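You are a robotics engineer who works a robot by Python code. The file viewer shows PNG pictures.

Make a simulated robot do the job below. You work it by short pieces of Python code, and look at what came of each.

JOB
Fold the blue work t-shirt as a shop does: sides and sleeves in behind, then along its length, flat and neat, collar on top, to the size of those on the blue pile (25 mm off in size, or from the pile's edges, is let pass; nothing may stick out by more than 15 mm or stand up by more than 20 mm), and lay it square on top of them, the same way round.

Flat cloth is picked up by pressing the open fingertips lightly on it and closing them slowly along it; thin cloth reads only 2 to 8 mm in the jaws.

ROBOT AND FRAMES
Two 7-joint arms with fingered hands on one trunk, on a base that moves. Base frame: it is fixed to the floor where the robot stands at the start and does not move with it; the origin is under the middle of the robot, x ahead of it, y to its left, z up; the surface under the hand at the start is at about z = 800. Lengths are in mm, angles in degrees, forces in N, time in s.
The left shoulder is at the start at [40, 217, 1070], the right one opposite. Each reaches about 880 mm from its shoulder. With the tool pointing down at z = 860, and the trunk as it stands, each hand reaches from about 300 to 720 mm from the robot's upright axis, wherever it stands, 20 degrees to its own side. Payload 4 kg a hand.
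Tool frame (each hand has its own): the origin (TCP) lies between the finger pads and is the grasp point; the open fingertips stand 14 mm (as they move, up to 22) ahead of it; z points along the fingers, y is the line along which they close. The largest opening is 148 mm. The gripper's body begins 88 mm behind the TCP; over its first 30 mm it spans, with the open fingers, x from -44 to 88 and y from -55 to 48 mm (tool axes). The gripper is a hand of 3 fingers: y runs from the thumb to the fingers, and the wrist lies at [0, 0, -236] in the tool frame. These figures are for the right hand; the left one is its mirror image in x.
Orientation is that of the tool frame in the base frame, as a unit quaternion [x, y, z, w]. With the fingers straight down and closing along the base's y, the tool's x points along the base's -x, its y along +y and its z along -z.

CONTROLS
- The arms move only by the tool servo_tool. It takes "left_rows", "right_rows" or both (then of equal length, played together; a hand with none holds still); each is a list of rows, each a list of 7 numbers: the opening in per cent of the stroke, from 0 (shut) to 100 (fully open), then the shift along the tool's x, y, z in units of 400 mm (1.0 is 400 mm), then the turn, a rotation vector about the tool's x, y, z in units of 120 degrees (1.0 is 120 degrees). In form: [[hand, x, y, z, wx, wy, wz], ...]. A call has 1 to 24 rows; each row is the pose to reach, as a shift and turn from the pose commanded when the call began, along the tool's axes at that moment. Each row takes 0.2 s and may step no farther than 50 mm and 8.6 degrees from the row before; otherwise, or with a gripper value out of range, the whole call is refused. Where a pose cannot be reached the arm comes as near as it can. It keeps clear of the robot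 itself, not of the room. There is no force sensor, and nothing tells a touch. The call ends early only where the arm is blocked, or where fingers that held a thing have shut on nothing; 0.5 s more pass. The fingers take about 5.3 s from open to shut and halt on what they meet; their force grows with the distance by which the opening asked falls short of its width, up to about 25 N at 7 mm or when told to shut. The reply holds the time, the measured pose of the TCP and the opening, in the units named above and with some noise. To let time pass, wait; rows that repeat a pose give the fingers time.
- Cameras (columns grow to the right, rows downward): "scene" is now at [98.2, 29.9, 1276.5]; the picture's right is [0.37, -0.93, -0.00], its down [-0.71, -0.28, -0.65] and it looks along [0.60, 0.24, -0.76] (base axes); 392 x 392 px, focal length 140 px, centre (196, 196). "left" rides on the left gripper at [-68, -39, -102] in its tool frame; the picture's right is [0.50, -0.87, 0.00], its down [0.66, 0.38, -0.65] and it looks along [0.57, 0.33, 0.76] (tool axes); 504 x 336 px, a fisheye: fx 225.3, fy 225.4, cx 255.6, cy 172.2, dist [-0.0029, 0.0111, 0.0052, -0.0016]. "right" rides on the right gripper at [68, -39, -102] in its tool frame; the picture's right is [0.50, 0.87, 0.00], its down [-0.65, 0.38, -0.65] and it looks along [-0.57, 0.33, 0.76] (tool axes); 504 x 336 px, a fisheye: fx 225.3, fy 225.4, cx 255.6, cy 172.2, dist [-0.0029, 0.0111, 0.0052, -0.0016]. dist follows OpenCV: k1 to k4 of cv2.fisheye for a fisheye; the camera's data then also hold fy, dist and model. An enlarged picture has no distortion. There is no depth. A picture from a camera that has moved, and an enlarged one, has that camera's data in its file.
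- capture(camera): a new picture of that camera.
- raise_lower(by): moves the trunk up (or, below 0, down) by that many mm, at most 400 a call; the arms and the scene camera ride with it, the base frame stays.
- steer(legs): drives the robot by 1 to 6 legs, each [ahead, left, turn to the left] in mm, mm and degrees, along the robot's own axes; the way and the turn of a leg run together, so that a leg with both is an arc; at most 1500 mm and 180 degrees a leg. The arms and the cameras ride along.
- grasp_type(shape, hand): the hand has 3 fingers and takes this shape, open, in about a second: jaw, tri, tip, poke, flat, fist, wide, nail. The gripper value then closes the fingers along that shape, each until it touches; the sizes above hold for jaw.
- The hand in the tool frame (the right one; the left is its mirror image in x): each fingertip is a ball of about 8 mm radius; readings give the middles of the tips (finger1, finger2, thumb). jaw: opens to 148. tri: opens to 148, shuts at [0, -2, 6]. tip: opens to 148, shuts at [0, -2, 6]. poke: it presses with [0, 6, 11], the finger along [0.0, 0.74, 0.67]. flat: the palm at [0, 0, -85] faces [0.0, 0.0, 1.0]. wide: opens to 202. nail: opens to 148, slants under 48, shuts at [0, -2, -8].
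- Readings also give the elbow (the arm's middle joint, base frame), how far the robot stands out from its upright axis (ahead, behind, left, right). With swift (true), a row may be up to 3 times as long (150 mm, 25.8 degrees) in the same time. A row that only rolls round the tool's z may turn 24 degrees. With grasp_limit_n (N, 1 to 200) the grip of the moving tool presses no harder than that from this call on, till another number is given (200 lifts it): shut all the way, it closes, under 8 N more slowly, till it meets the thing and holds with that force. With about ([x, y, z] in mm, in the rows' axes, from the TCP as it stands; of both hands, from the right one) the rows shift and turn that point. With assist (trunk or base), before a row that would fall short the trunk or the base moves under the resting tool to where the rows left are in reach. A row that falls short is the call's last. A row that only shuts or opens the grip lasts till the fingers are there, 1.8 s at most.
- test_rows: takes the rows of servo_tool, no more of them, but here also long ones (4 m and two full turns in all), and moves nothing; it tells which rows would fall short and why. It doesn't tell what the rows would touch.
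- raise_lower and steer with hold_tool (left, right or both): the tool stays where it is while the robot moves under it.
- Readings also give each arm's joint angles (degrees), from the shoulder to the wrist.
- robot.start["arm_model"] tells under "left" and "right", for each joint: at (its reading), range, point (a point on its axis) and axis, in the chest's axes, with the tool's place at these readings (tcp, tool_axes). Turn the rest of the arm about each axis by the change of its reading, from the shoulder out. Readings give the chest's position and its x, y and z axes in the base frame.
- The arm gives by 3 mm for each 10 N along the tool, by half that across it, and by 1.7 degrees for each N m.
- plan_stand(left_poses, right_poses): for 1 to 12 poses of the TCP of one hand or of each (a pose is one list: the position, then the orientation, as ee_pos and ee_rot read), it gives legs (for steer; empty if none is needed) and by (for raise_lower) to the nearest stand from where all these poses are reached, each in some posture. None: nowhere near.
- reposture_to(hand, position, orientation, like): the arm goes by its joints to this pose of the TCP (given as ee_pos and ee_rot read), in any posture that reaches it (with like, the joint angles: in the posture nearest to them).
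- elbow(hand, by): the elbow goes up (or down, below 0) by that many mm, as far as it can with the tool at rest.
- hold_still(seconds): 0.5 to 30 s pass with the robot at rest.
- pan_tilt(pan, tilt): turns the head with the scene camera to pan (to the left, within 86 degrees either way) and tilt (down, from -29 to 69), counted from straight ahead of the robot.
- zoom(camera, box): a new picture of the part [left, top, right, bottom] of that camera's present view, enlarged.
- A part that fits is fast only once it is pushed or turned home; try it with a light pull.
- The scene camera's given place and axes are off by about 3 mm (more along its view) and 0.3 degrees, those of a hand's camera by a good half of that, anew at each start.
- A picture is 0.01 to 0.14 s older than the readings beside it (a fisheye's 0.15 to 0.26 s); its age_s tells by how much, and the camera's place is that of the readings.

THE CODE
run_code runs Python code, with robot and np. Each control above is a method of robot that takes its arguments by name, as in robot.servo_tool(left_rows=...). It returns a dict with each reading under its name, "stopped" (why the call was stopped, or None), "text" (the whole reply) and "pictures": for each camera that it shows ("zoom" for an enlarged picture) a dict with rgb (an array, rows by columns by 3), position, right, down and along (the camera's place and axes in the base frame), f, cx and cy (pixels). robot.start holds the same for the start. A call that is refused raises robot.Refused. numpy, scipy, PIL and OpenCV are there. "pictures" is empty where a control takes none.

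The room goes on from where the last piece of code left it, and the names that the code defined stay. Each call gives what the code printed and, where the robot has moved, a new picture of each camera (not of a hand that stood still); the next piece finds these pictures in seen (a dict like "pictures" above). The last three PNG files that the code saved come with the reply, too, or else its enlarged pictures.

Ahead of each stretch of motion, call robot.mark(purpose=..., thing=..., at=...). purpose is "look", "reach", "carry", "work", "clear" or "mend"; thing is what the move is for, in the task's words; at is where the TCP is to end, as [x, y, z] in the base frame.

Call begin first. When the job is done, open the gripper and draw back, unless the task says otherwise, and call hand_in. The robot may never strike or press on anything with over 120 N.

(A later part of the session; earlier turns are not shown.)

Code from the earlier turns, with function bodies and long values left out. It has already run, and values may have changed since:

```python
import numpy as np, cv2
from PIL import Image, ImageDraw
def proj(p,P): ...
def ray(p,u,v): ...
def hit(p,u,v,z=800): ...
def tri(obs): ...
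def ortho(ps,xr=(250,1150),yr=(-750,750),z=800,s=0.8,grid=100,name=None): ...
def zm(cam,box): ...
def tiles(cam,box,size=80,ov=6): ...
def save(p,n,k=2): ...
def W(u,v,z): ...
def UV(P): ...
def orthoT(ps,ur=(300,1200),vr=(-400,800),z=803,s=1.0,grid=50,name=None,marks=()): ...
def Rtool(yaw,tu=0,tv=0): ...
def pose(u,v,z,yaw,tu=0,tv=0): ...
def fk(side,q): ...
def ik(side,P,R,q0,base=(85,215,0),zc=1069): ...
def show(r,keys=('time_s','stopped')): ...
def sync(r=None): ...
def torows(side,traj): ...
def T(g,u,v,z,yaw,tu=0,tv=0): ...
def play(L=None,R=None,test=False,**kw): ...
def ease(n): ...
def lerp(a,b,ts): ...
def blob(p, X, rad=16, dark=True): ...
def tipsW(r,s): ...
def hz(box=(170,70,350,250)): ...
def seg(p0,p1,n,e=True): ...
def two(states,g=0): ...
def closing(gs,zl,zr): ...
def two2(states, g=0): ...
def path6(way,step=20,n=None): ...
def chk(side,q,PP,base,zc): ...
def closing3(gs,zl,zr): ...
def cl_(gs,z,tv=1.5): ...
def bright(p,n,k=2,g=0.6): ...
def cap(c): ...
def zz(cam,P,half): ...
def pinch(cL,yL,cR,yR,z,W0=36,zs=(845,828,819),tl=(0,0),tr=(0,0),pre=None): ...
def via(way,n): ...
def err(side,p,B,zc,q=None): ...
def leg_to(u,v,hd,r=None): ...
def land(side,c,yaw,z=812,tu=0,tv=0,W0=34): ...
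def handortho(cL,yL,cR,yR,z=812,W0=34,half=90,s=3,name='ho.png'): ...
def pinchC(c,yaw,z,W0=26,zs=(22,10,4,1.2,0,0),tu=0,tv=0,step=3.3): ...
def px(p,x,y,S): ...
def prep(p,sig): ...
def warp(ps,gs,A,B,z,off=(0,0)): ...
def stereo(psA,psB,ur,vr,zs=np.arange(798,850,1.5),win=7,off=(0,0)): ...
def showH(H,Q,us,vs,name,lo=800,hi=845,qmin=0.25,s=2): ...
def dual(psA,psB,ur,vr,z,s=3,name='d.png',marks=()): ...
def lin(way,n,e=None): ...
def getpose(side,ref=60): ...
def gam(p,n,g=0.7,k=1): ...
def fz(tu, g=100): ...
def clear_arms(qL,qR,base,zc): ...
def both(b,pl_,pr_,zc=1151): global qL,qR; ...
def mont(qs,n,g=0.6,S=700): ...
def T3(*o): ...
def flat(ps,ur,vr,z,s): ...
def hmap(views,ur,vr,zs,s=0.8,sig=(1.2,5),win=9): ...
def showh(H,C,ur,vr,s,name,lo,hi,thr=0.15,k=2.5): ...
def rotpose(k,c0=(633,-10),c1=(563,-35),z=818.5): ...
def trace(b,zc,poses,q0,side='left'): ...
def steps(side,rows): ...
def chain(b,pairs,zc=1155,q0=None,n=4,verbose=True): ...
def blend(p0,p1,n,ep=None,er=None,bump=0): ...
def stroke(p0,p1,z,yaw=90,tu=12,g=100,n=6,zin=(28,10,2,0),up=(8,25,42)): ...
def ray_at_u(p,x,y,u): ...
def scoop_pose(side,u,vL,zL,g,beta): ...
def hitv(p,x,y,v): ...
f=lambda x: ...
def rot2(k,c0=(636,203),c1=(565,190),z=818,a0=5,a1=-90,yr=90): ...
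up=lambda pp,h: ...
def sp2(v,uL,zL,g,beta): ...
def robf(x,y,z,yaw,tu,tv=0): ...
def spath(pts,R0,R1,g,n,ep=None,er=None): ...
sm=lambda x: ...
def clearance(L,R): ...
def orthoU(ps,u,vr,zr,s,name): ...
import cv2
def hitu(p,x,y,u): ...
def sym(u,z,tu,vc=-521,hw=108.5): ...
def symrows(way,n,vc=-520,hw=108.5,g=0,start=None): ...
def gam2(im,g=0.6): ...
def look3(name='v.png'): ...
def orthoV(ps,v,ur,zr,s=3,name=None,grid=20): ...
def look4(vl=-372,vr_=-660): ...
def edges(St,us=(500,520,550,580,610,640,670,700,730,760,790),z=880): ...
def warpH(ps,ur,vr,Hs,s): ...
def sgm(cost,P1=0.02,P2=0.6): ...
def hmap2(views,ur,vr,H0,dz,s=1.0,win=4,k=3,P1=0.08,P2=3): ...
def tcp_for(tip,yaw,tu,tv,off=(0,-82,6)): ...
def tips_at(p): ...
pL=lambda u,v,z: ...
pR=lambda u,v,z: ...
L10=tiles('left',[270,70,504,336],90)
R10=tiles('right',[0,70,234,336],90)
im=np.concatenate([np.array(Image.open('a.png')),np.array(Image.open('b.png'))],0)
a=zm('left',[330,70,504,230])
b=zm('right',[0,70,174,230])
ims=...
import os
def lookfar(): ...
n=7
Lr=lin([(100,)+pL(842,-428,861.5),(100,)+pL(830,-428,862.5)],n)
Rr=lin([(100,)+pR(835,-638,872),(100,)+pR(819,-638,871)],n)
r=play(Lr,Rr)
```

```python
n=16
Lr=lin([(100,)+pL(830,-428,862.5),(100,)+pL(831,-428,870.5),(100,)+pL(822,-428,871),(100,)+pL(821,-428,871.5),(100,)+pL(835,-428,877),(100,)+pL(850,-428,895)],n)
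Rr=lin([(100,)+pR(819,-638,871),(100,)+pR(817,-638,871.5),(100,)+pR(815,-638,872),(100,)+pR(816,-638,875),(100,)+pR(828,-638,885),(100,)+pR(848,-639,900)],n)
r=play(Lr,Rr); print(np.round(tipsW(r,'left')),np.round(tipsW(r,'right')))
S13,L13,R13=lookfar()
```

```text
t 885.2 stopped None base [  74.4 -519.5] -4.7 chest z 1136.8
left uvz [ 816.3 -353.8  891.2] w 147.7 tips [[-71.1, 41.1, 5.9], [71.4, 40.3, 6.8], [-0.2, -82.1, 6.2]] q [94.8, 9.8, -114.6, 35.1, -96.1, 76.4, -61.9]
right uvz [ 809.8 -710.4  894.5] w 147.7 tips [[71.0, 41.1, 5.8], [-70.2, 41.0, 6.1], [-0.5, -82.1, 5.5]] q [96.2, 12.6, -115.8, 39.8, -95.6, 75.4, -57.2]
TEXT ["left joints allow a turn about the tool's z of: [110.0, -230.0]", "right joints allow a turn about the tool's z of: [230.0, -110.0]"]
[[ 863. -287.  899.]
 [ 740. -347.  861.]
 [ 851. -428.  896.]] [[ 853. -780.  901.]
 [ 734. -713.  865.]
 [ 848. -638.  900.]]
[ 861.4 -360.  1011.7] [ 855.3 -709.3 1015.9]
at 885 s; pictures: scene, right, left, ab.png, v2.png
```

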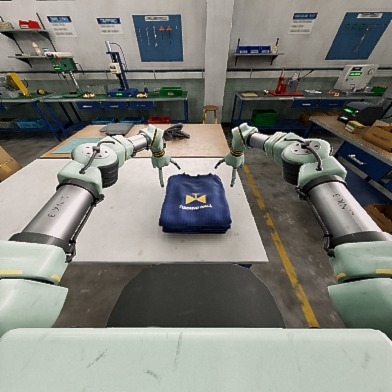

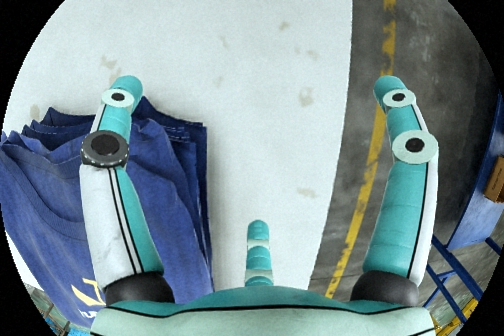

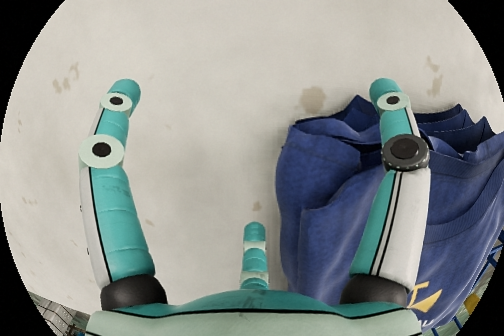

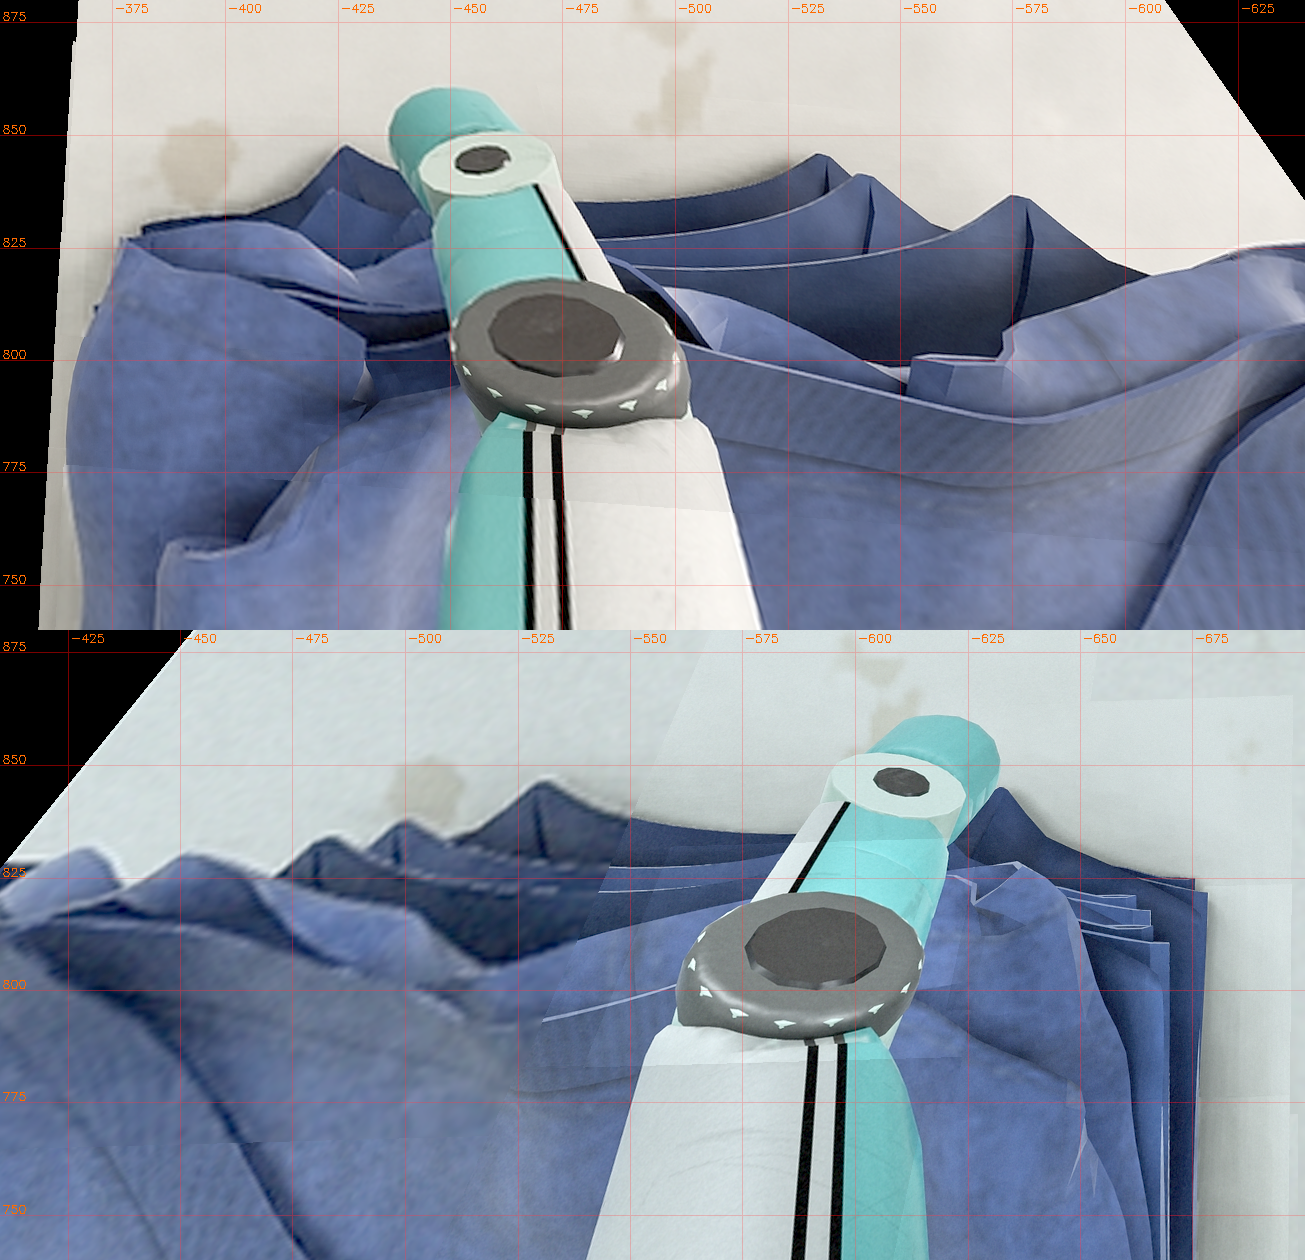

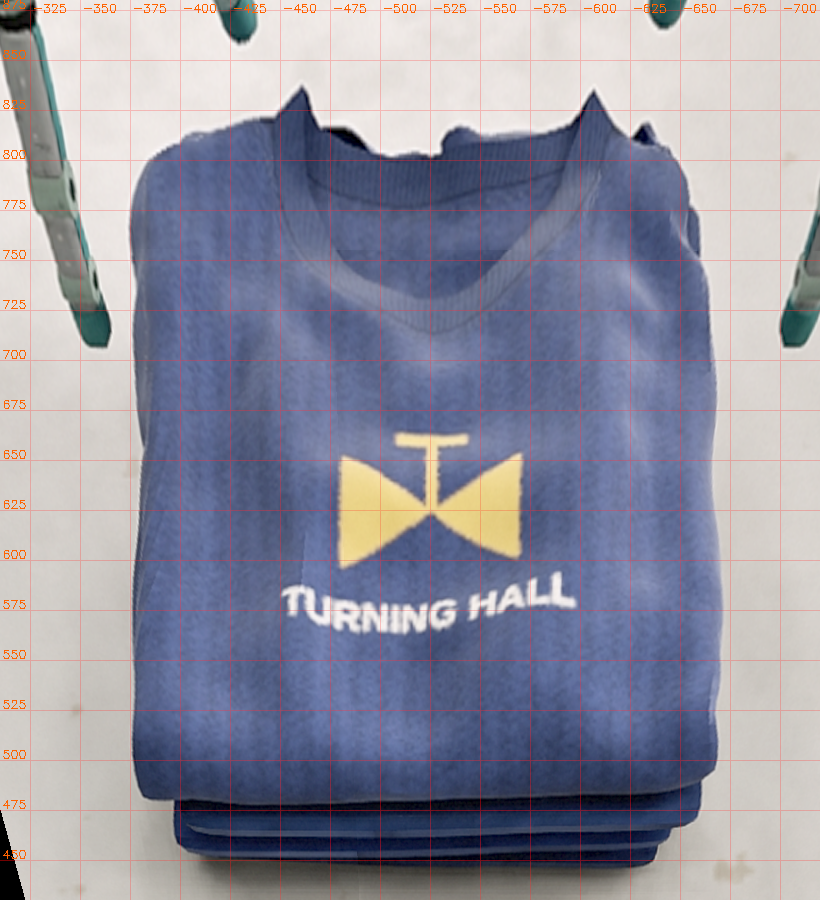

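```python
Lx=tiles('left',[230,90,400,336],80); Rx=tiles('right',[110,90,280,336],80)
orthoT(Lx,(470,860),(-440,-330),861,2.6,10,'a.png'); orthoT(Rx,(470,860),(-700,-590),865,2.6,10,'b.png')
im=np.concatenate([np.array(Image.open('a.png')),np.array(Image.open('b.png'))],1)
os.remove('a.png'); os.remove('b.png')
Image.fromarray(cv2.resize(gam2(im,0.6),None,fx=1.3,fy=1.3,interpolation=cv2.INTER_CUBIC)).save('ab.png')
print(edges(S13))
```

```text
[[ 500.  -376.  -668.5  292.5]
 [ 520.  -376.  -668.   292. ]
 [ 550.  -376.  -670.   294. ]
 [ 580.  -375.5 -670.5  295. ]
 [ 610.  -378.  -668.   290. ]
 [ 640.  -379.5 -664.5  285. ]
 [ 670.  -378.5 -667.5  289. ]
 [ 700.  -376.5 -666.5  290. ]
 [ 730.  -377.5 -664.5  287. ]
 [ 760.  -374.5 -651.5  277. ]
 [ 790.  -379.  -653.5  274.5]]
at 885 s; pictures: ab.png
```

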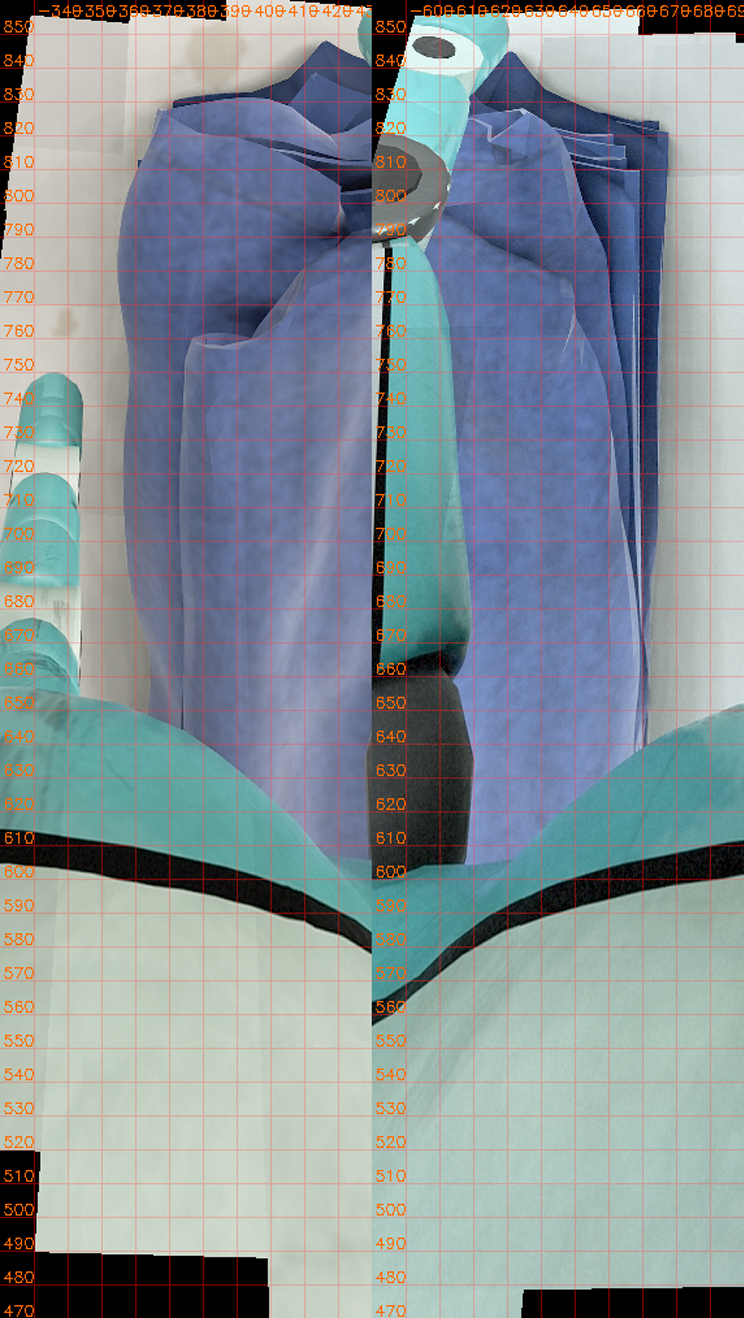

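```python
robot.mark(purpose='mend',thing='square the top shirt of the blue pile again',at=[float(x) for x in W(649,-703,864.5)])
n=16
cr=tuple(getpose('right',150)); cl=tuple(getpose('left',30)); print(np.round(cr),np.round(cl))
wR=[(100,)+cr,(100,790,-748,897,138,12,-3),(100,730,-748,882,126,5,-6),(100,665,-738,867,120,0,-8),(100,649,-722,864.5,120,0,-8)]
Rr=via(wR,n)+lin([(100,649,-722,864.5,120,0,-8),(100,649,-703,864.5,120,0,-8)],8)
wL=[(100,)+cl,(100,800,-345,935,32,15,0),(100,750,-350,985,55,9,0),(100,690,-385,1000,80,2,0),(100,650,-420,1000,90,0,0)]
Lr=via(wL,22); Lr=Lr+[Lr[-1]]*2
print(steps('left',Lr),steps('right',Rr))
for g,P,Rm in Rr[:17:2]:
    print(np.round([UV(P+Rm.apply(o)) for o in ((-71,41,6),(0,-82,6))]).tolist())
for g,P,Rm in Lr[:12:2]:
    print('L',np.round([UV(P+Rm.apply(o)) for o in ((71,41,6),(0,-82,6))]).tolist())
t=robot.test_rows(left_rows=torows('left',Lr),right_rows=torows('right',Rr)); print(t['text'].split('\n')[0])
```

```text
[ 809. -711.  894.  152.   17.    0.] [ 815. -354.  891.   25.   17.   -0.]
[14.4  5.5] [16.8  3.8]
[[730.0, -720.0, 867.0], [849.0, -650.0, 901.0]]
[[721.0, -732.0, 871.0], [849.0, -677.0, 901.0]]
[[705.0, -729.0, 874.0], [840.0, -690.0, 897.0]]
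[[677.0, -720.0, 870.0], [816.0, -696.0, 886.0]]
[[648.0, -715.0, 865.0], [789.0, -701.0, 874.0]]
[[620.0, -707.0, 860.0], [762.0, -703.0, 863.0]]
[[597.0, -699.0, 856.0], [739.0, -699.0, 856.0]]
[[583.0, -688.0, 853.0], [725.0, -688.0, 853.0]]
[[578.0, -680.0, 853.0], [720.0, -680.0, 853.0]]
L [[737.0, -346.0, 868.0], [850.0, -426.0, 901.0]]
L [[733.0, -344.0, 884.0], [848.0, -421.0, 918.0]]
L [[724.0, -347.0, 904.0], [844.0, -415.0, 937.0]]
L [[711.0, -356.0, 927.0], [839.0, -411.0, 958.0]]
L [[694.0, -370.0, 951.0], [829.0, -404.0, 978.0]]
L [[676.0, -386.0, 969.0], [816.0, -396.0, 990.0]]
every row is in reach
at 885 s; pictures: scene
```

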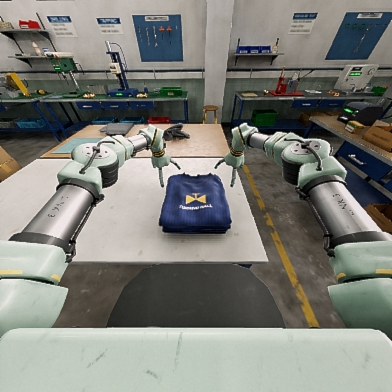

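```python
r=play(Lr,Rr); print(np.round(tipsW(r,'left')),np.round(tipsW(r,'right')))
S14=tiles('scene',[140,160,250,245],64)
orthoT(S14,(430,880),(-720,-310),880,2.0,25,'v2.png'); Image.fromarray(gam2(np.array(Image.open('v2.png')),0.65)).save('v2.png')
R14=tiles('right',[0,0,270,310],100); Image.fromarray(orthoV(R14,-660,(470,860),(800,930),3.6)).save('v1.png')
L14=tiles('left',[60,0,504,300],110); print(UV(np.array(L14[0]['position'])))
orthoT(L14,(470,860),(-690,-340),880,2.2,25,'v3.png'); Image.fromarray(gam2(np.array(Image.open('v3.png')),0.65)).save('v3.png')
```

```text
t 891.0 stopped None base [  74.4 -519.5] -4.7 chest z 1137.7
left uvz [ 650.3 -420.3  999.8] w 147.7 tips [[-71.1, 41.1, 5.9], [71.4, 40.3, 6.8], [-0.2, -82.1, 6.2]] q [114.0, 17.0, -115.6, 73.8, -91.8, 95.9, 20.2]
right uvz [ 648.1 -702.9  863.8] w 147.7 tips [[71.0, 41.1, 5.8], [-71.1, 40.8, 6.3], [-0.5, -82.1, 5.5]] q [104.1, 20.6, -124.0, 78.6, -99.7, 84.7, -3.2]
TEXT ["left joints allow a turn about the tool's z of: [190.0, -150.0]", "right joints allow a turn about the tool's z of: [180.0, -160.0]"]
[[ 610. -349.  994.]
 [ 610. -492.  993.]
 [ 732. -420.  994.]] [[ 648. -785.  869.]
 [ 577. -663.  852.]
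 [ 719. -662.  852.]]
[ 689.7 -352.5 1102.1]
at 891 s; pictures: scene, right, left, v2.png, v1.png, v3.png
```

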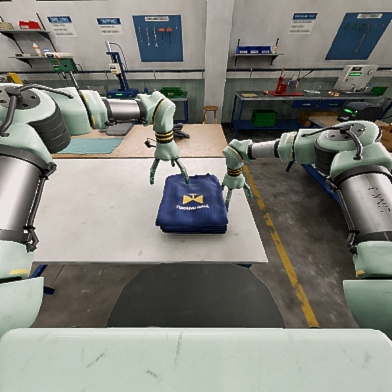

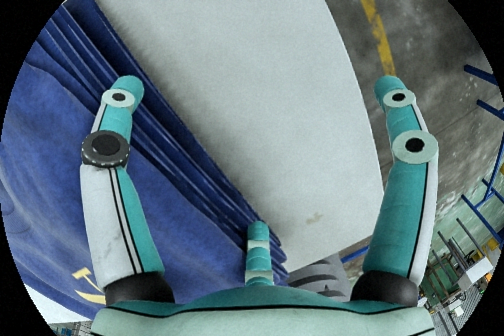

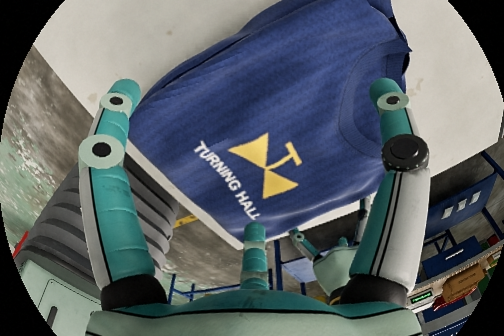

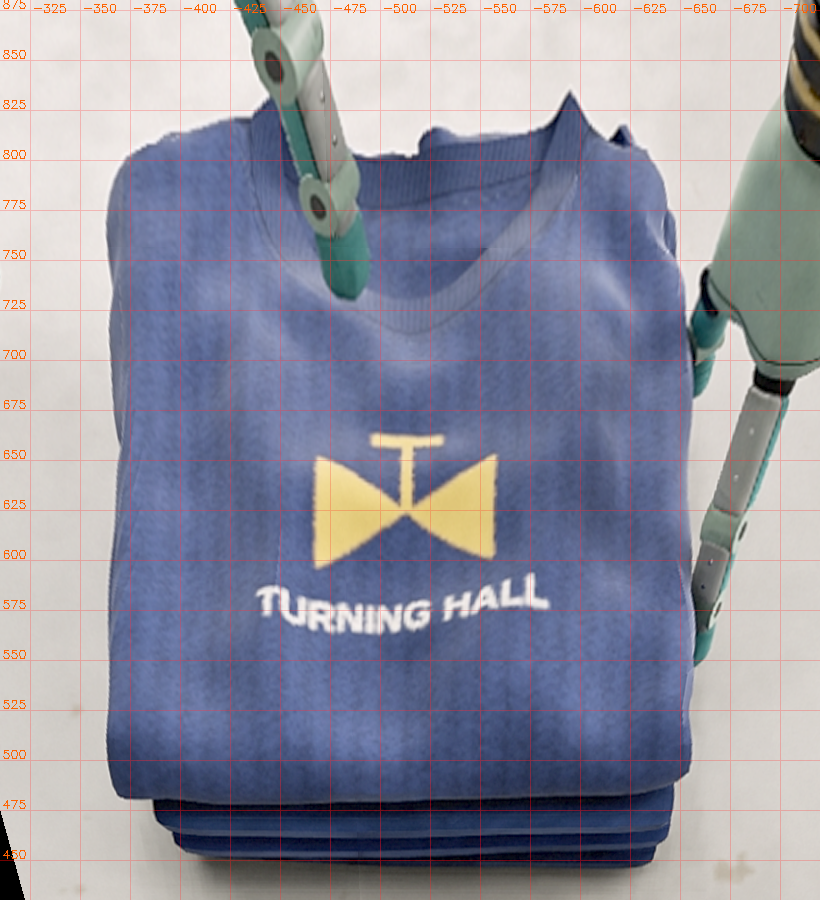

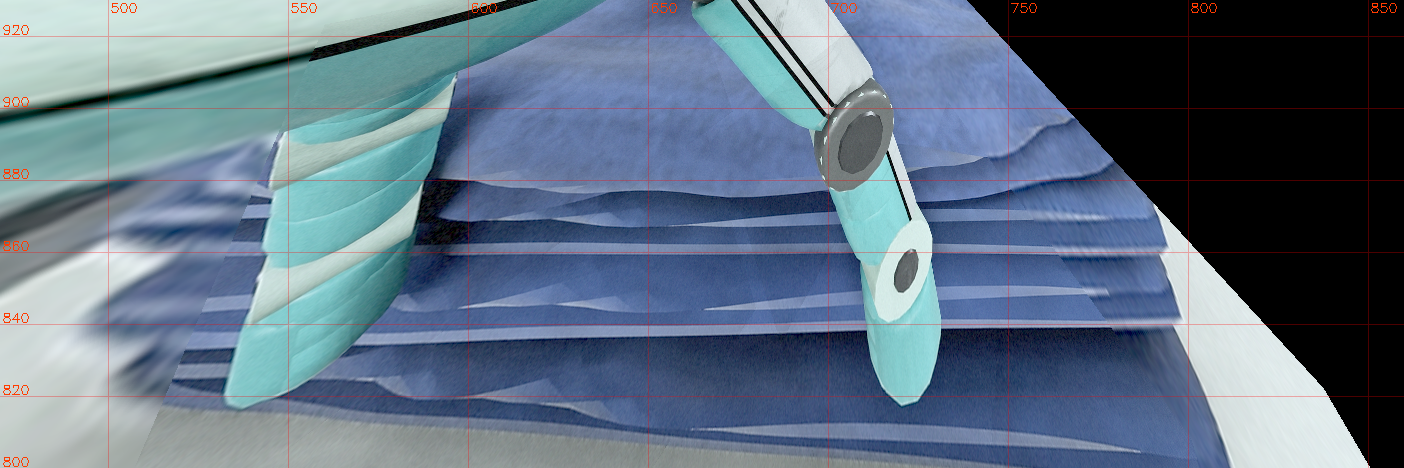

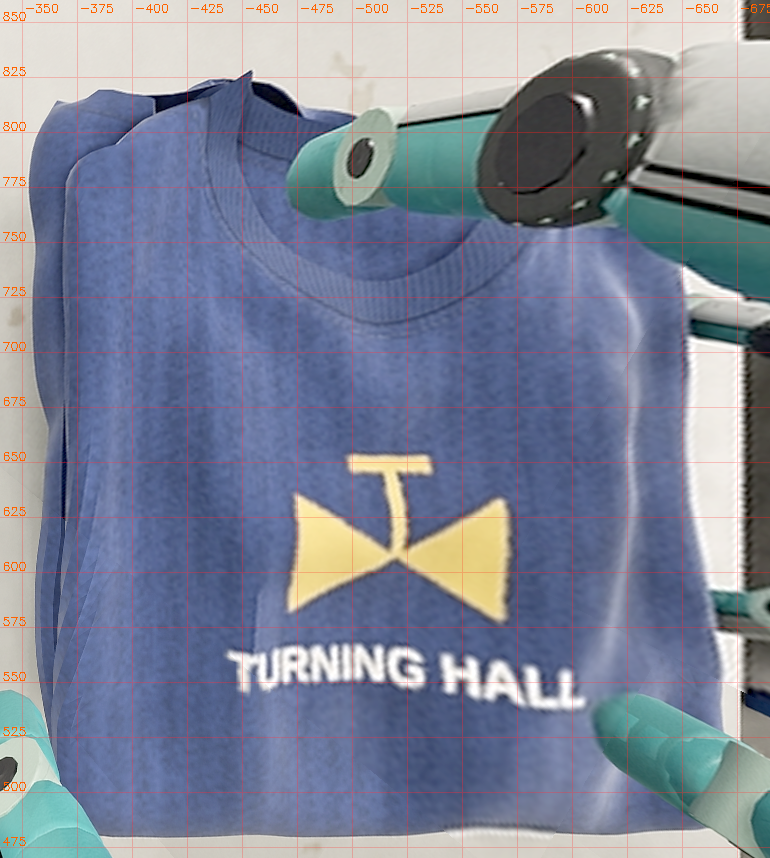

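```python
ur=(470,840); vr=(-670,-345); s=1.0
H0=np.full((370,325),888.,np.float32)
H1,C1=hmap2([S14,L14],ur,vr,H0,np.arange(-26,27,1.5),win=7,P1=0.06,P2=4)
Hs=cv2.GaussianBlur(cv2.medianBlur(H1,5),(0,0),8)
H2,C2=hmap2([S14,L14,R14],ur,vr,Hs,np.arange(-10,10.1,1.0),win=7,P1=0.05,P2=4)
showh(H1,C1,ur,vr,1.0,'h1.png',860,915,thr=0.1,k=2.2); showh(H2,C2,ur,vr,1.0,'h2.png',860,915,thr=0.1,k=2.2)
Image.fromarray(np.concatenate([np.array(Image.open('h1.png')),np.array(Image.open('h2.png'))],1)).save('h.png'); os.remove('h1.png'); os.remove('h2.png')
```

```text
at 891 s; pictures: h.png
```

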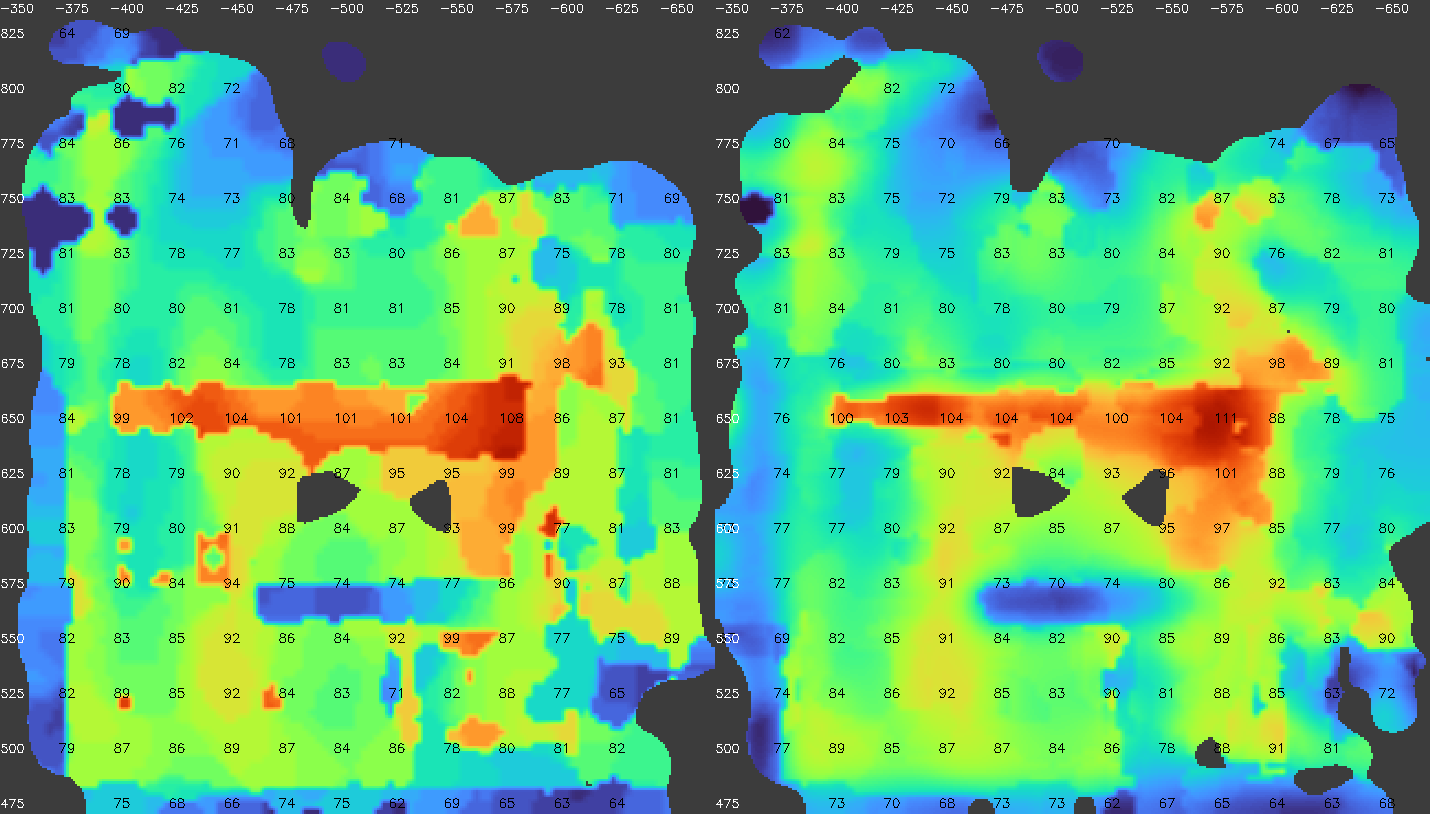

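```python
chain((74.4,-519.5,0),[((650,-420,1000,90,0,0),(649,-703,864.5,120,0,-8)),((612,-548,930,60,0,0),(649,-703,864.5,120,0,-8)),((612,-548,898,60,0,0),(649,-703,864.5,120,0,-8))],zc=1137)
robot.mark(purpose='work',thing='blue work t-shirt: press the ridge on top flat',at=[float(x) for x in W(612,-550,899)])
Lr=via([(100,650,-420,1000,90,0,0),(82,628,-500,975,72,0,0),(68,612,-548,935,61,0,0),(66,612,-550,917,60,0,0)],13)+lin([(66,612,-550,917,60,0,0),(66,612,-550,899,60,0,0)],7)
print(steps('left',Lr))
t=robot.test_rows(left_rows=torows('left',Lr)); print(t['text'].split('\n')[0])
```

```text
(74.4, -519.5, 0) [ 650 -420 1000] [ 113.   16. -116.   73.  -92.   96.   21.] 0.0 [ 104.   21. -124.   79. -100.   84.   -3.] 0.0 clear 250
(74.4, -519.5, 0) [ 612 -548  930] [ 106.    2. -113.   74.  -93.   89.    9.] 0.0 [ 104.   21. -124.   79. -100.   84.   -3.] 0.0 clear 128
(74.4, -519.5, 0) [ 612 -548  898] [ 103.    2. -114.   74.  -95.   86.   11.] 0.0 [ 104.   21. -124.   79. -100.   84.   -3.] 0.0 clear 128
[17.7  3.2]
every row is in reach
at 891 s; pictures: scene
```

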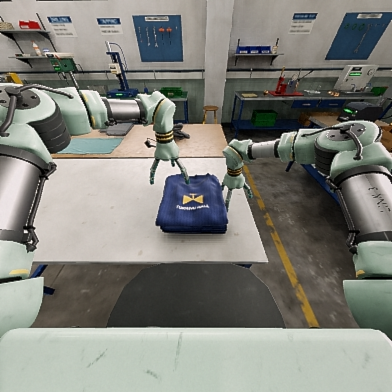

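```python
Rr=lin([(100,649,-703,864.5,120,0,-8),(100,649,-712,868,120,0,-4),(100,649,-712,876,120,0,0),(100,649,-703,876.5,120,0,0)],12); Rr=Rr+[Rr[-1]]*8
r=play(Lr,Rr); print(np.round(tipsW(r,'left'),1),np.round(tipsW(r,'right'),1))
s=zm('scene',[140,140,250,250]); Image.fromarray(cv2.resize(gam2(s['rgb'],0.62),None,fx=2.4,fy=2.4,interpolation=cv2.INTER_CUBIC)).save('v3.png')
a=cap('left'); b=cap('right')
Image.fromarray(gam2(np.concatenate([cv2.resize(a['rgb'],None,fx=1.7,fy=1.7),cv2.resize(b['rgb'],None,fx=1.7,fy=1.7)],1),0.65)).save('hands.png')
```

```text
t 896.1 stopped None base [  74.4 -519.5] -4.7 chest z 1137.7
left uvz [ 612.2 -550.9  899.4] w 97.0 tips [[-49.2, 28.3, 5.3], [48.5, 28.9, 6.0], [-0.1, -57.0, 5.7]] q [103.5, 2.9, -113.5, 74.3, -95.2, 86.0, 10.8]
right uvz [ 648.7 -702.3  876.2] w 147.4 tips [[71.0, 41.1, 5.8], [-71.1, 40.8, 6.3], [-0.5, -82.1, 5.5]] q [103.8, 25.7, -119.9, 79.8, -96.3, 82.1, -6.1]
TEXT ["left joints allow a turn about the tool's z of: [180.0, -160.0]", "right joints allow a turn about the tool's z of: [180.0, -160.0]"]
[[ 612.1 -494.1  894. ]
 [ 563.  -578.6  893.5]
 [ 661.7 -579.2  893.6]] [[ 648.8 -784.3  870.5]
 [ 577.7 -661.3  870.1]
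 [ 719.5 -660.7  870.5]]
at 896 s; pictures: scene, right, left, v3.png, hands.png
```

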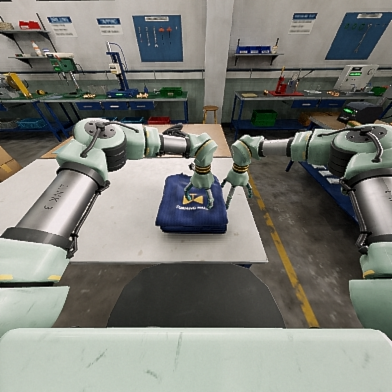

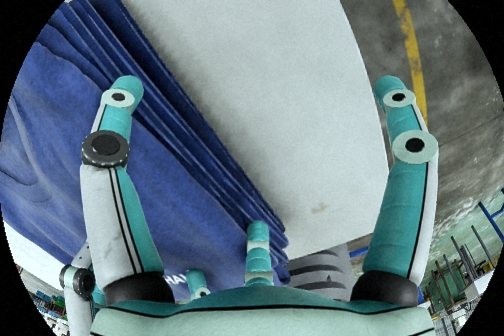

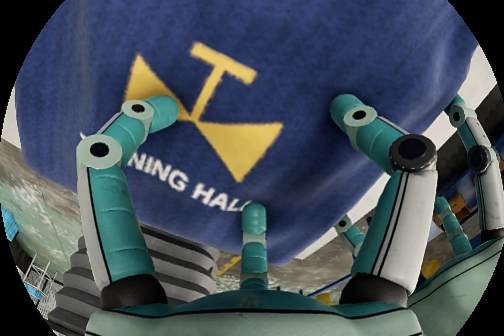

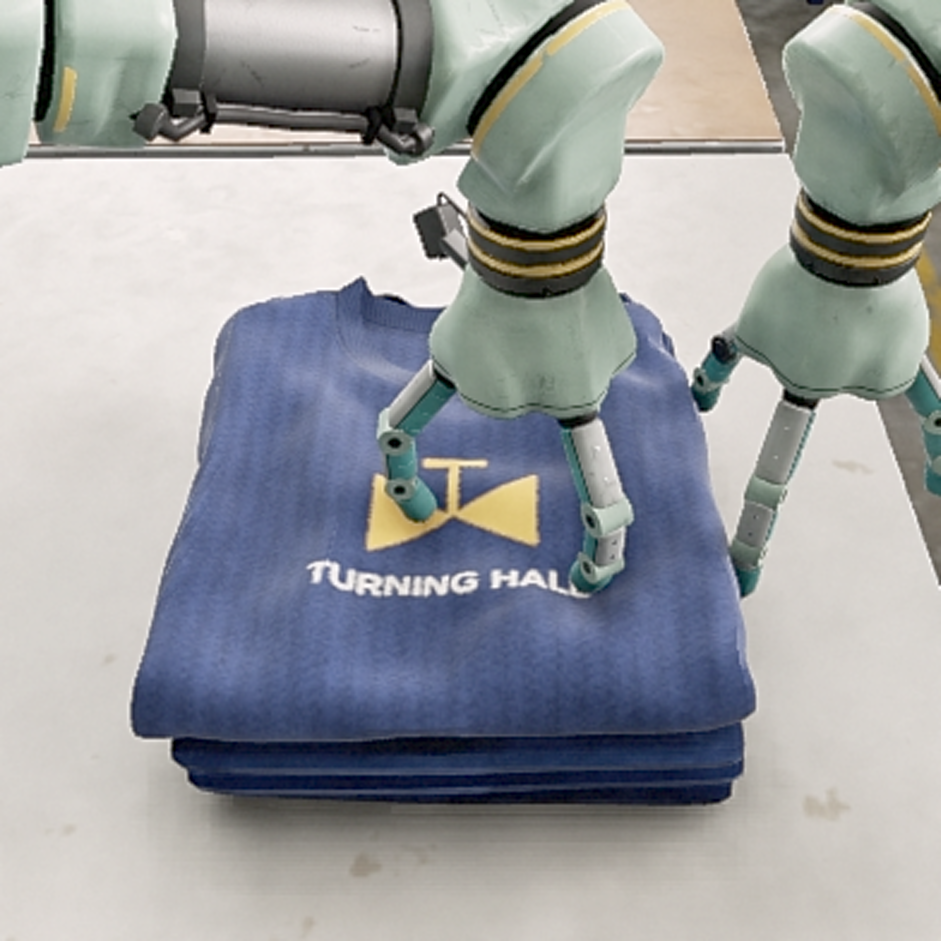

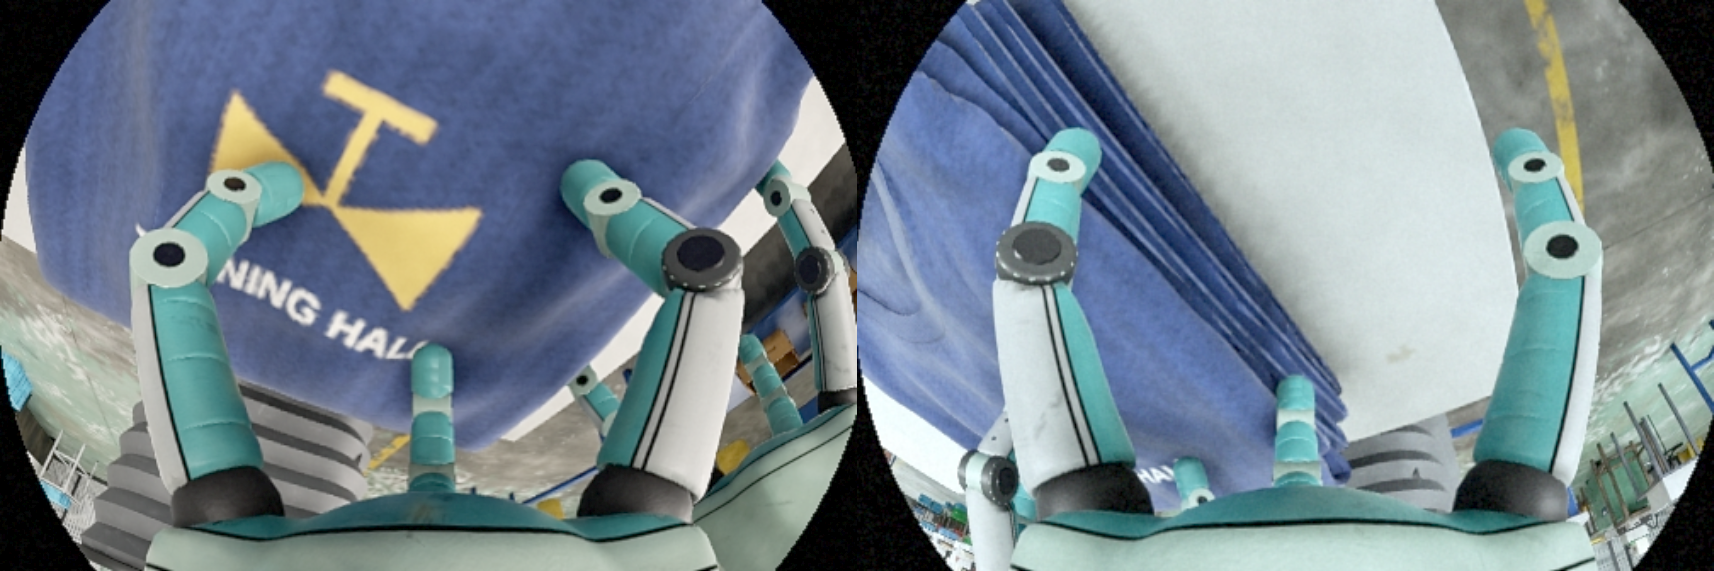

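```python
Lr=lin([(66,612,-550,899,60,0,0),(66,612,-549,892,60,0,0),(66,612,-543,891.5,60,0,0)],8)+lin([(66,612,-543,891.5,60,0,0),(66,612,-543,896,60,0,0),(66,612,-543,925,60,0,0)],6)
Rr=lin([(100,649,-703,876.5,120,0,0),(100,649,-701,876.5,120,0,0),(100,649,-695,876.5,120,0,0)],8); Rr=Rr+[Rr[-1]]*6
r=play(Lr,Rr); print(np.round(tipsW(r,'left'),1),np.round(tipsW(r,'right'),1))
robot.mark(purpose='clear',thing='blue work t-shirt',at=[float(x) for x in W(650,-420,1000)])
Lr=via([(66,612,-543,925,60,0,0),(75,620,-520,965,66,0,0),(90,638,-465,995,80,0,0),(100,650,-420,1000,90,0,0)],16)
Rr=lin([(100,649,-695,876.5,120,0,0),(100,649,-712,877,120,0,0),(100,649,-730,885,120,0,0)],5)+via([(100,649,-730,885,120,0,0),(100,649,-730,940,113,0,0),(100,650,-680,990,98,0,0),(100,650,-612,1000,90,0,0)],11)
print(steps('left',Lr),steps('right',Rr))
r=play(Lr,Rr)
S15=tiles('scene',[140,160,250,245],64); L15=tiles('left',[60,0,504,300],110); R15=tiles('right',[0,0,444,300],110)
orthoT(L15,(470,860),(-690,-340),880,2.1,25,'a.png'); orthoT(R15,(470,860),(-690,-340),880,2.1,25,'b.png')
im=np.concatenate([np.array(Image.open('a.png')),np.array(Image.open('b.png'))],1); os.remove('a.png'); os.remove('b.png')
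Image.fromarray(gam2(im,0.7)).save('ab.png')
orthoT(S15,(430,880),(-720,-310),880,2.0,25,'v2.png'); Image.fromarray(gam2(np.array(Image.open('v2.png')),0.65)).save('v2.png')
print(UV(np.array(L15[0]['position'])),UV(np.array(R15[0]['position'])))
```

```text
t 899.5 stopped None base [  74.4 -519.5] -4.7 chest z 1137.7
left uvz [ 612.1 -543.6  925.2] w 97.0 tips [[-49.2, 28.3, 5.3], [48.5, 29.2, 5.2], [-0.1, -57.0, 5.7]] q [106.2, 4.1, -112.9, 75.2, -94.1, 88.1, 9.2]
right uvz [ 649.6 -694.2  876.3] w 147.7 tips [[71.0, 41.1, 5.8], [-71.1, 41.0, 7.4], [-0.5, -82.1, 5.5]] q [103.6, 24.7, -119.7, 79.3, -96.2, 82.3, -5.7]
TEXT ["left joints allow a turn about the tool's z of: [180.0, -160.0]", "right joints allow a turn about the tool's z of: [180.0, -160.0]"]
[[ 611.9 -486.8  919.8]
 [ 562.7 -571.2  920.1]
 [ 661.6 -571.8  919.4]] [[ 649.6 -776.2  870.4]
 [ 578.4 -653.3  869.1]
 [ 720.3 -652.6  870.7]]
[13.1  2.9] [25.4  5.2]
t 903.6 stopped None base [  74.4 -519.5] -4.7 chest z 1137.7
left uvz [ 650.2 -419.8 1000. ] w 146.1 tips [[-70.6, 41.3, 5.5], [71.0, 41.1, 5.9], [-0.2, -81.5, 5.1]] q [113.9, 17.0, -115.4, 73.7, -92.1, 96.3, 20.3]
right uvz [ 650.  -610.2 1000.1] w 147.7 tips [[71.0, 41.1, 5.8], [-70.8, 41.2, 6.1], [-0.5, -82.1, 5.5]] q [113.8, 14.2, -115.4, 72.1, -91.4, 96.1, 20.9]
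TEXT ["left joints allow a turn about the tool's z of: [190.0, -150.0]", "right joints allow a turn about the tool's z of: [150.0, -190.0]"]
[ 689.3 -351.8 1102.3] [ 689.4 -678.6 1103.4]
at 904 s; pictures: scene, right, left, ab.png, v2.png
```

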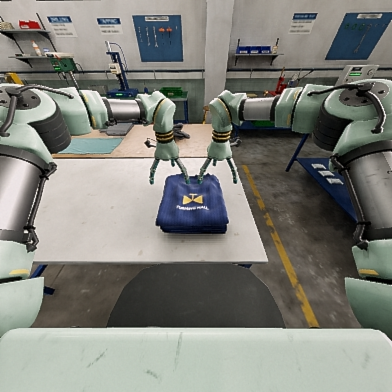

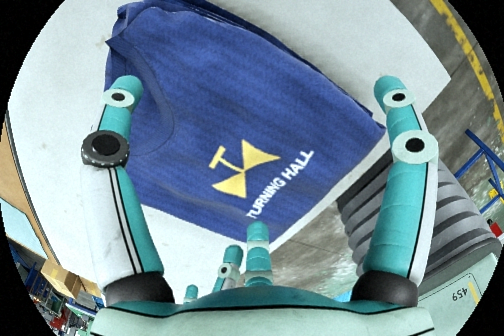

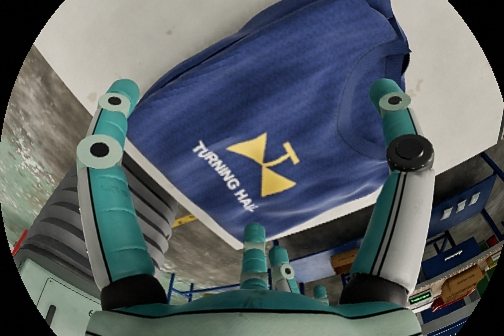

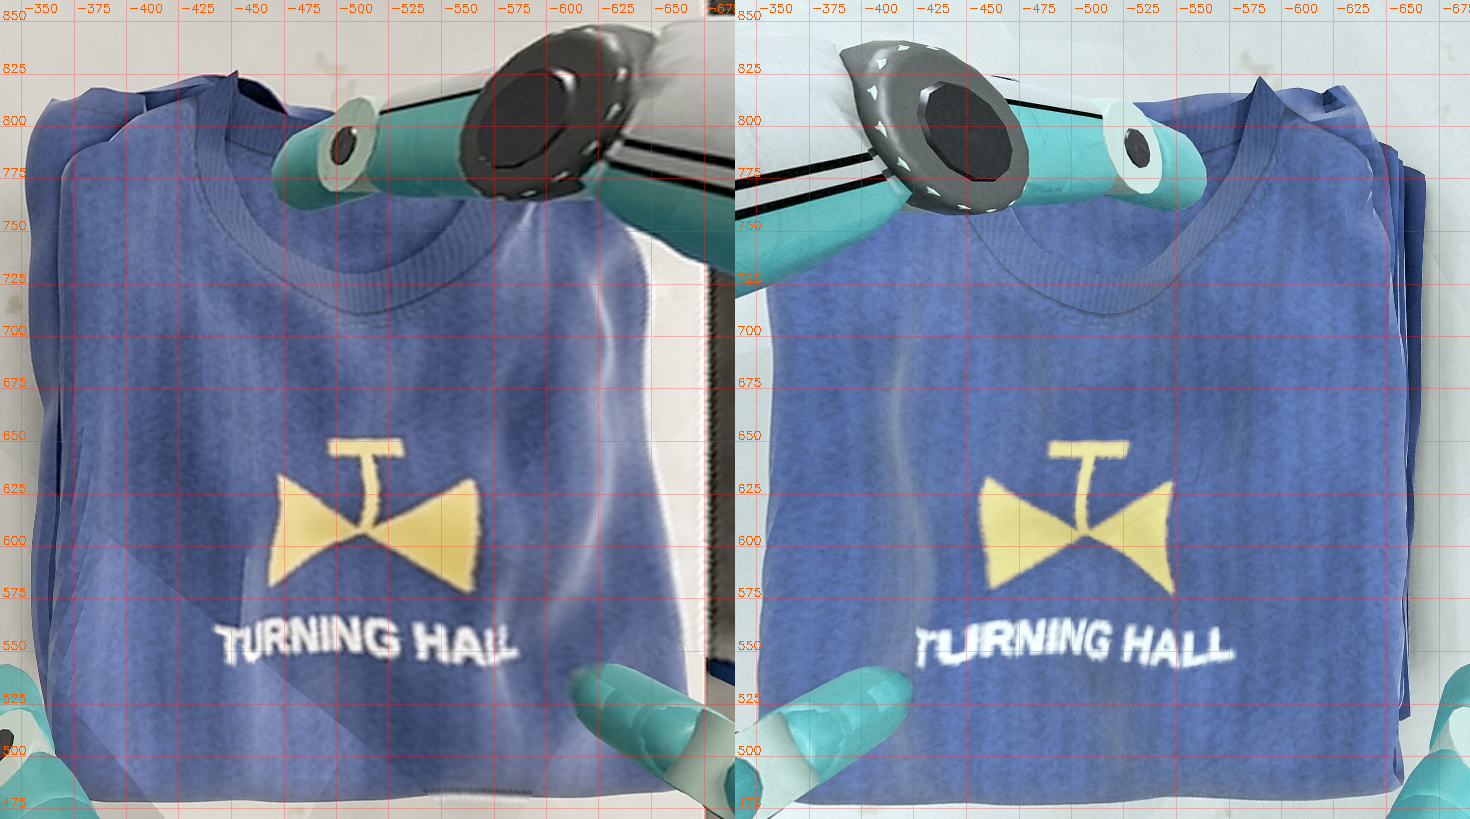

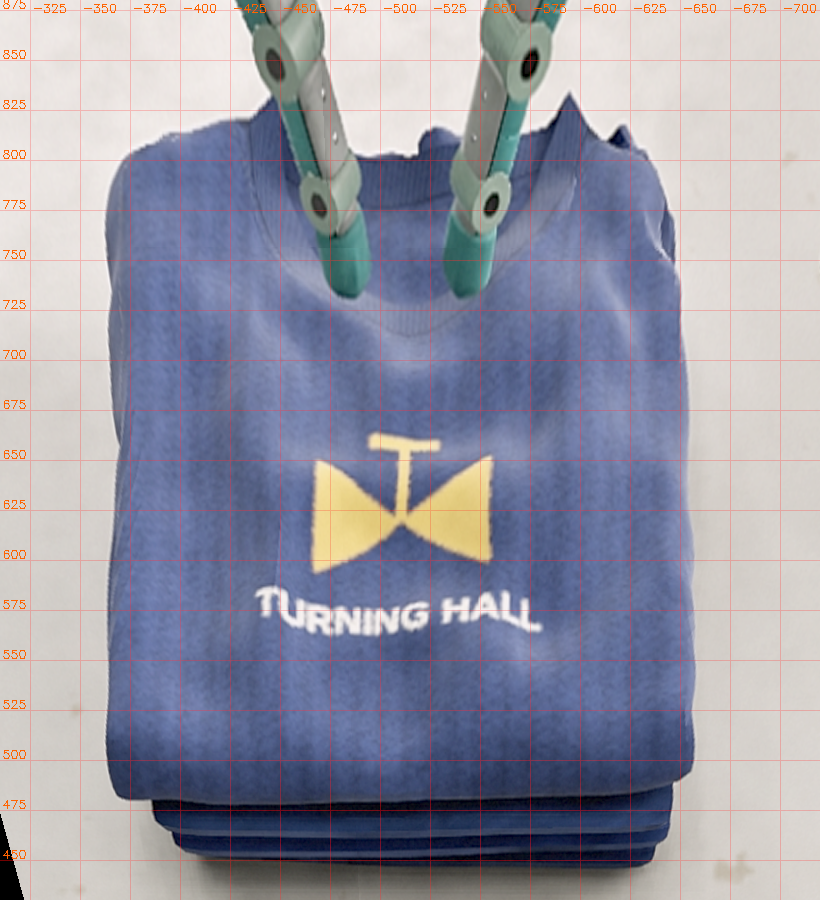

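```python
def fullmap(views,name='h.png',ur=(470,840),vr=(-670,-345)):
    H0=np.full((ur[1]-ur[0],vr[1]-vr[0]),888.,np.float32)
    H1,C1=hmap2(views,ur,vr,H0,np.arange(-24,25,1.5),win=7,P1=0.08,P2=6)
    w=np.clip(C1,0.02,1); Hs=cv2.GaussianBlur(cv2.medianBlur(H1,5)*w,(0,0),10)/cv2.GaussianBlur(w,(0,0),10)
    H2,C2=hmap2(views,ur,vr,Hs,np.arange(-10,10.1,1.0),win=6,P1=0.05,P2=6)
    showh(H2,C2,ur,vr,1.0,name,865,910,thr=0.1,k=2.6); return H2,C2
for ps in (S15,L15,R15):
    for p in ps:
        im=p['rgb'].astype(np.float32); blue=((im[...,2]>1.25*im[...,1])).astype(np.uint8)
        p['blue']=cv2.erode(blue,np.ones((11,11),np.uint8),borderValue=1).astype(np.float32); p['hp']=cv2.GaussianBlur(np.log(im.mean(2)+5),(0,0),1.0)
H2,C2=fullmap([S15,L15,R15])
m=np.zeros(H2.shape,bool); m[840-780:840-490,(-345+370):(-345+650)]=True
print(np.percentile(H2[m&(C2>0.2)],[5,25,50,75,90,95,99,100]))
```

```text
[874.7 882.4 886.2 890.5 895.7 900.6 904.5 906.7]
at 904 s; pictures: h.png
```

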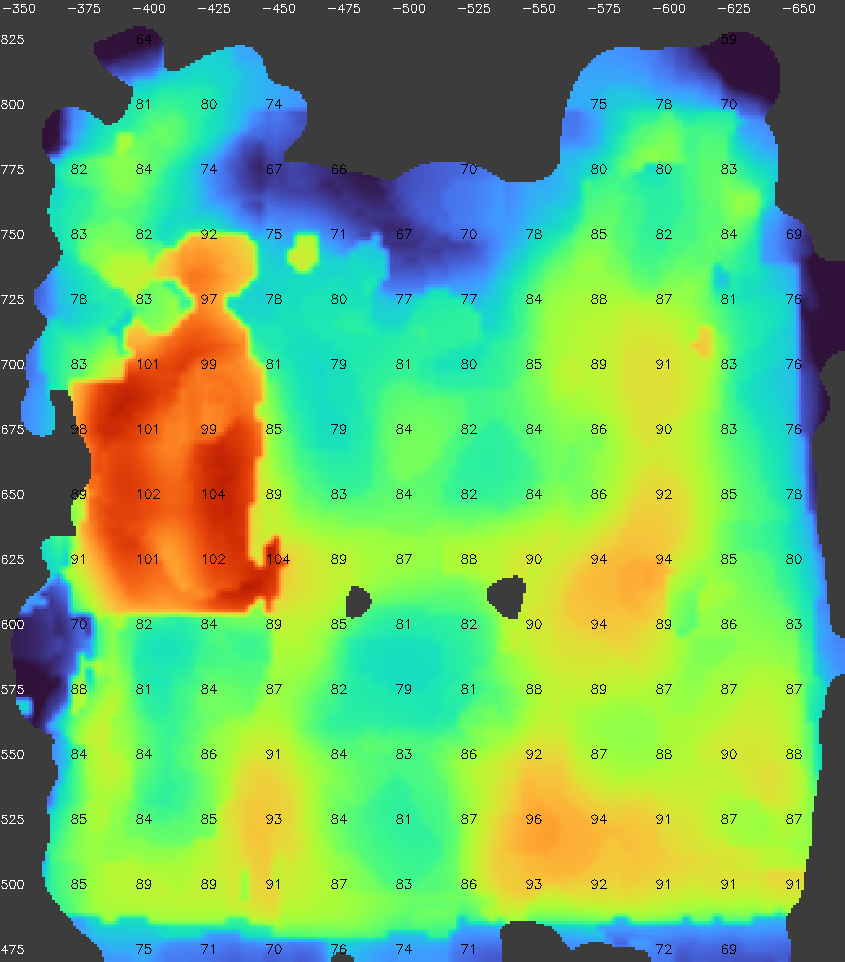

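```python
ur=(600,760); vr=(-450,-370)
for views,nm in (([S15,L15],'SL'),([L15,R15],'LR'),([S15,R15],'SR')):
    out=[]
    for z in np.arange(872,910,2.0):
        H0=np.full((160,80),z,np.float32); (a,wa),(b,wb)=[warpH(ps,ur,vr,H0,1.0) for ps in views]
        out.append(round(float((a*b*wa*wb).sum()/max((wa*wb).sum(),1)),2))
    print(nm,out)
print(list(np.arange(872,910,2)))
```

```text
SL [-0.04, 0.1, 0.21, 0.29, 0.31, 0.25, 0.14, 0.01, -0.09, -0.15, -0.14, -0.07, 0.03, 0.15, 0.23, 0.21, 0.11, -0.01, -0.14]
LR [0.01, 0.02, -0.04, -0.02, 0.08, 0.09, -0.02, -0.09, -0.0, 0.1, 0.03, -0.04, 0.04, 0.11, -0.0, -0.05, 0.05, 0.03, -0.03]
SR [0.03, -0.03, -0.09, -0.07, -0.04, 0.03, 0.09, 0.08, -0.01, -0.06, -0.05, 0.03, 0.05, 0.02, 0.02, 0.06, 0.04, 0.04, -0.02]
[np.int64(872), np.int64(874), np.int64(876), np.int64(878), np.int64(880), np.int64(882), np.int64(884), np.int64(886), np.int64(888), np.int64(890), np.int64(892), np.int64(894), np.int64(896), np.int64(898), np.int64(900), np.int64(902), np.int64(904), np.int64(906), np.int64(908)]
at 904 s; pictures: none, as the robot has not moved
```

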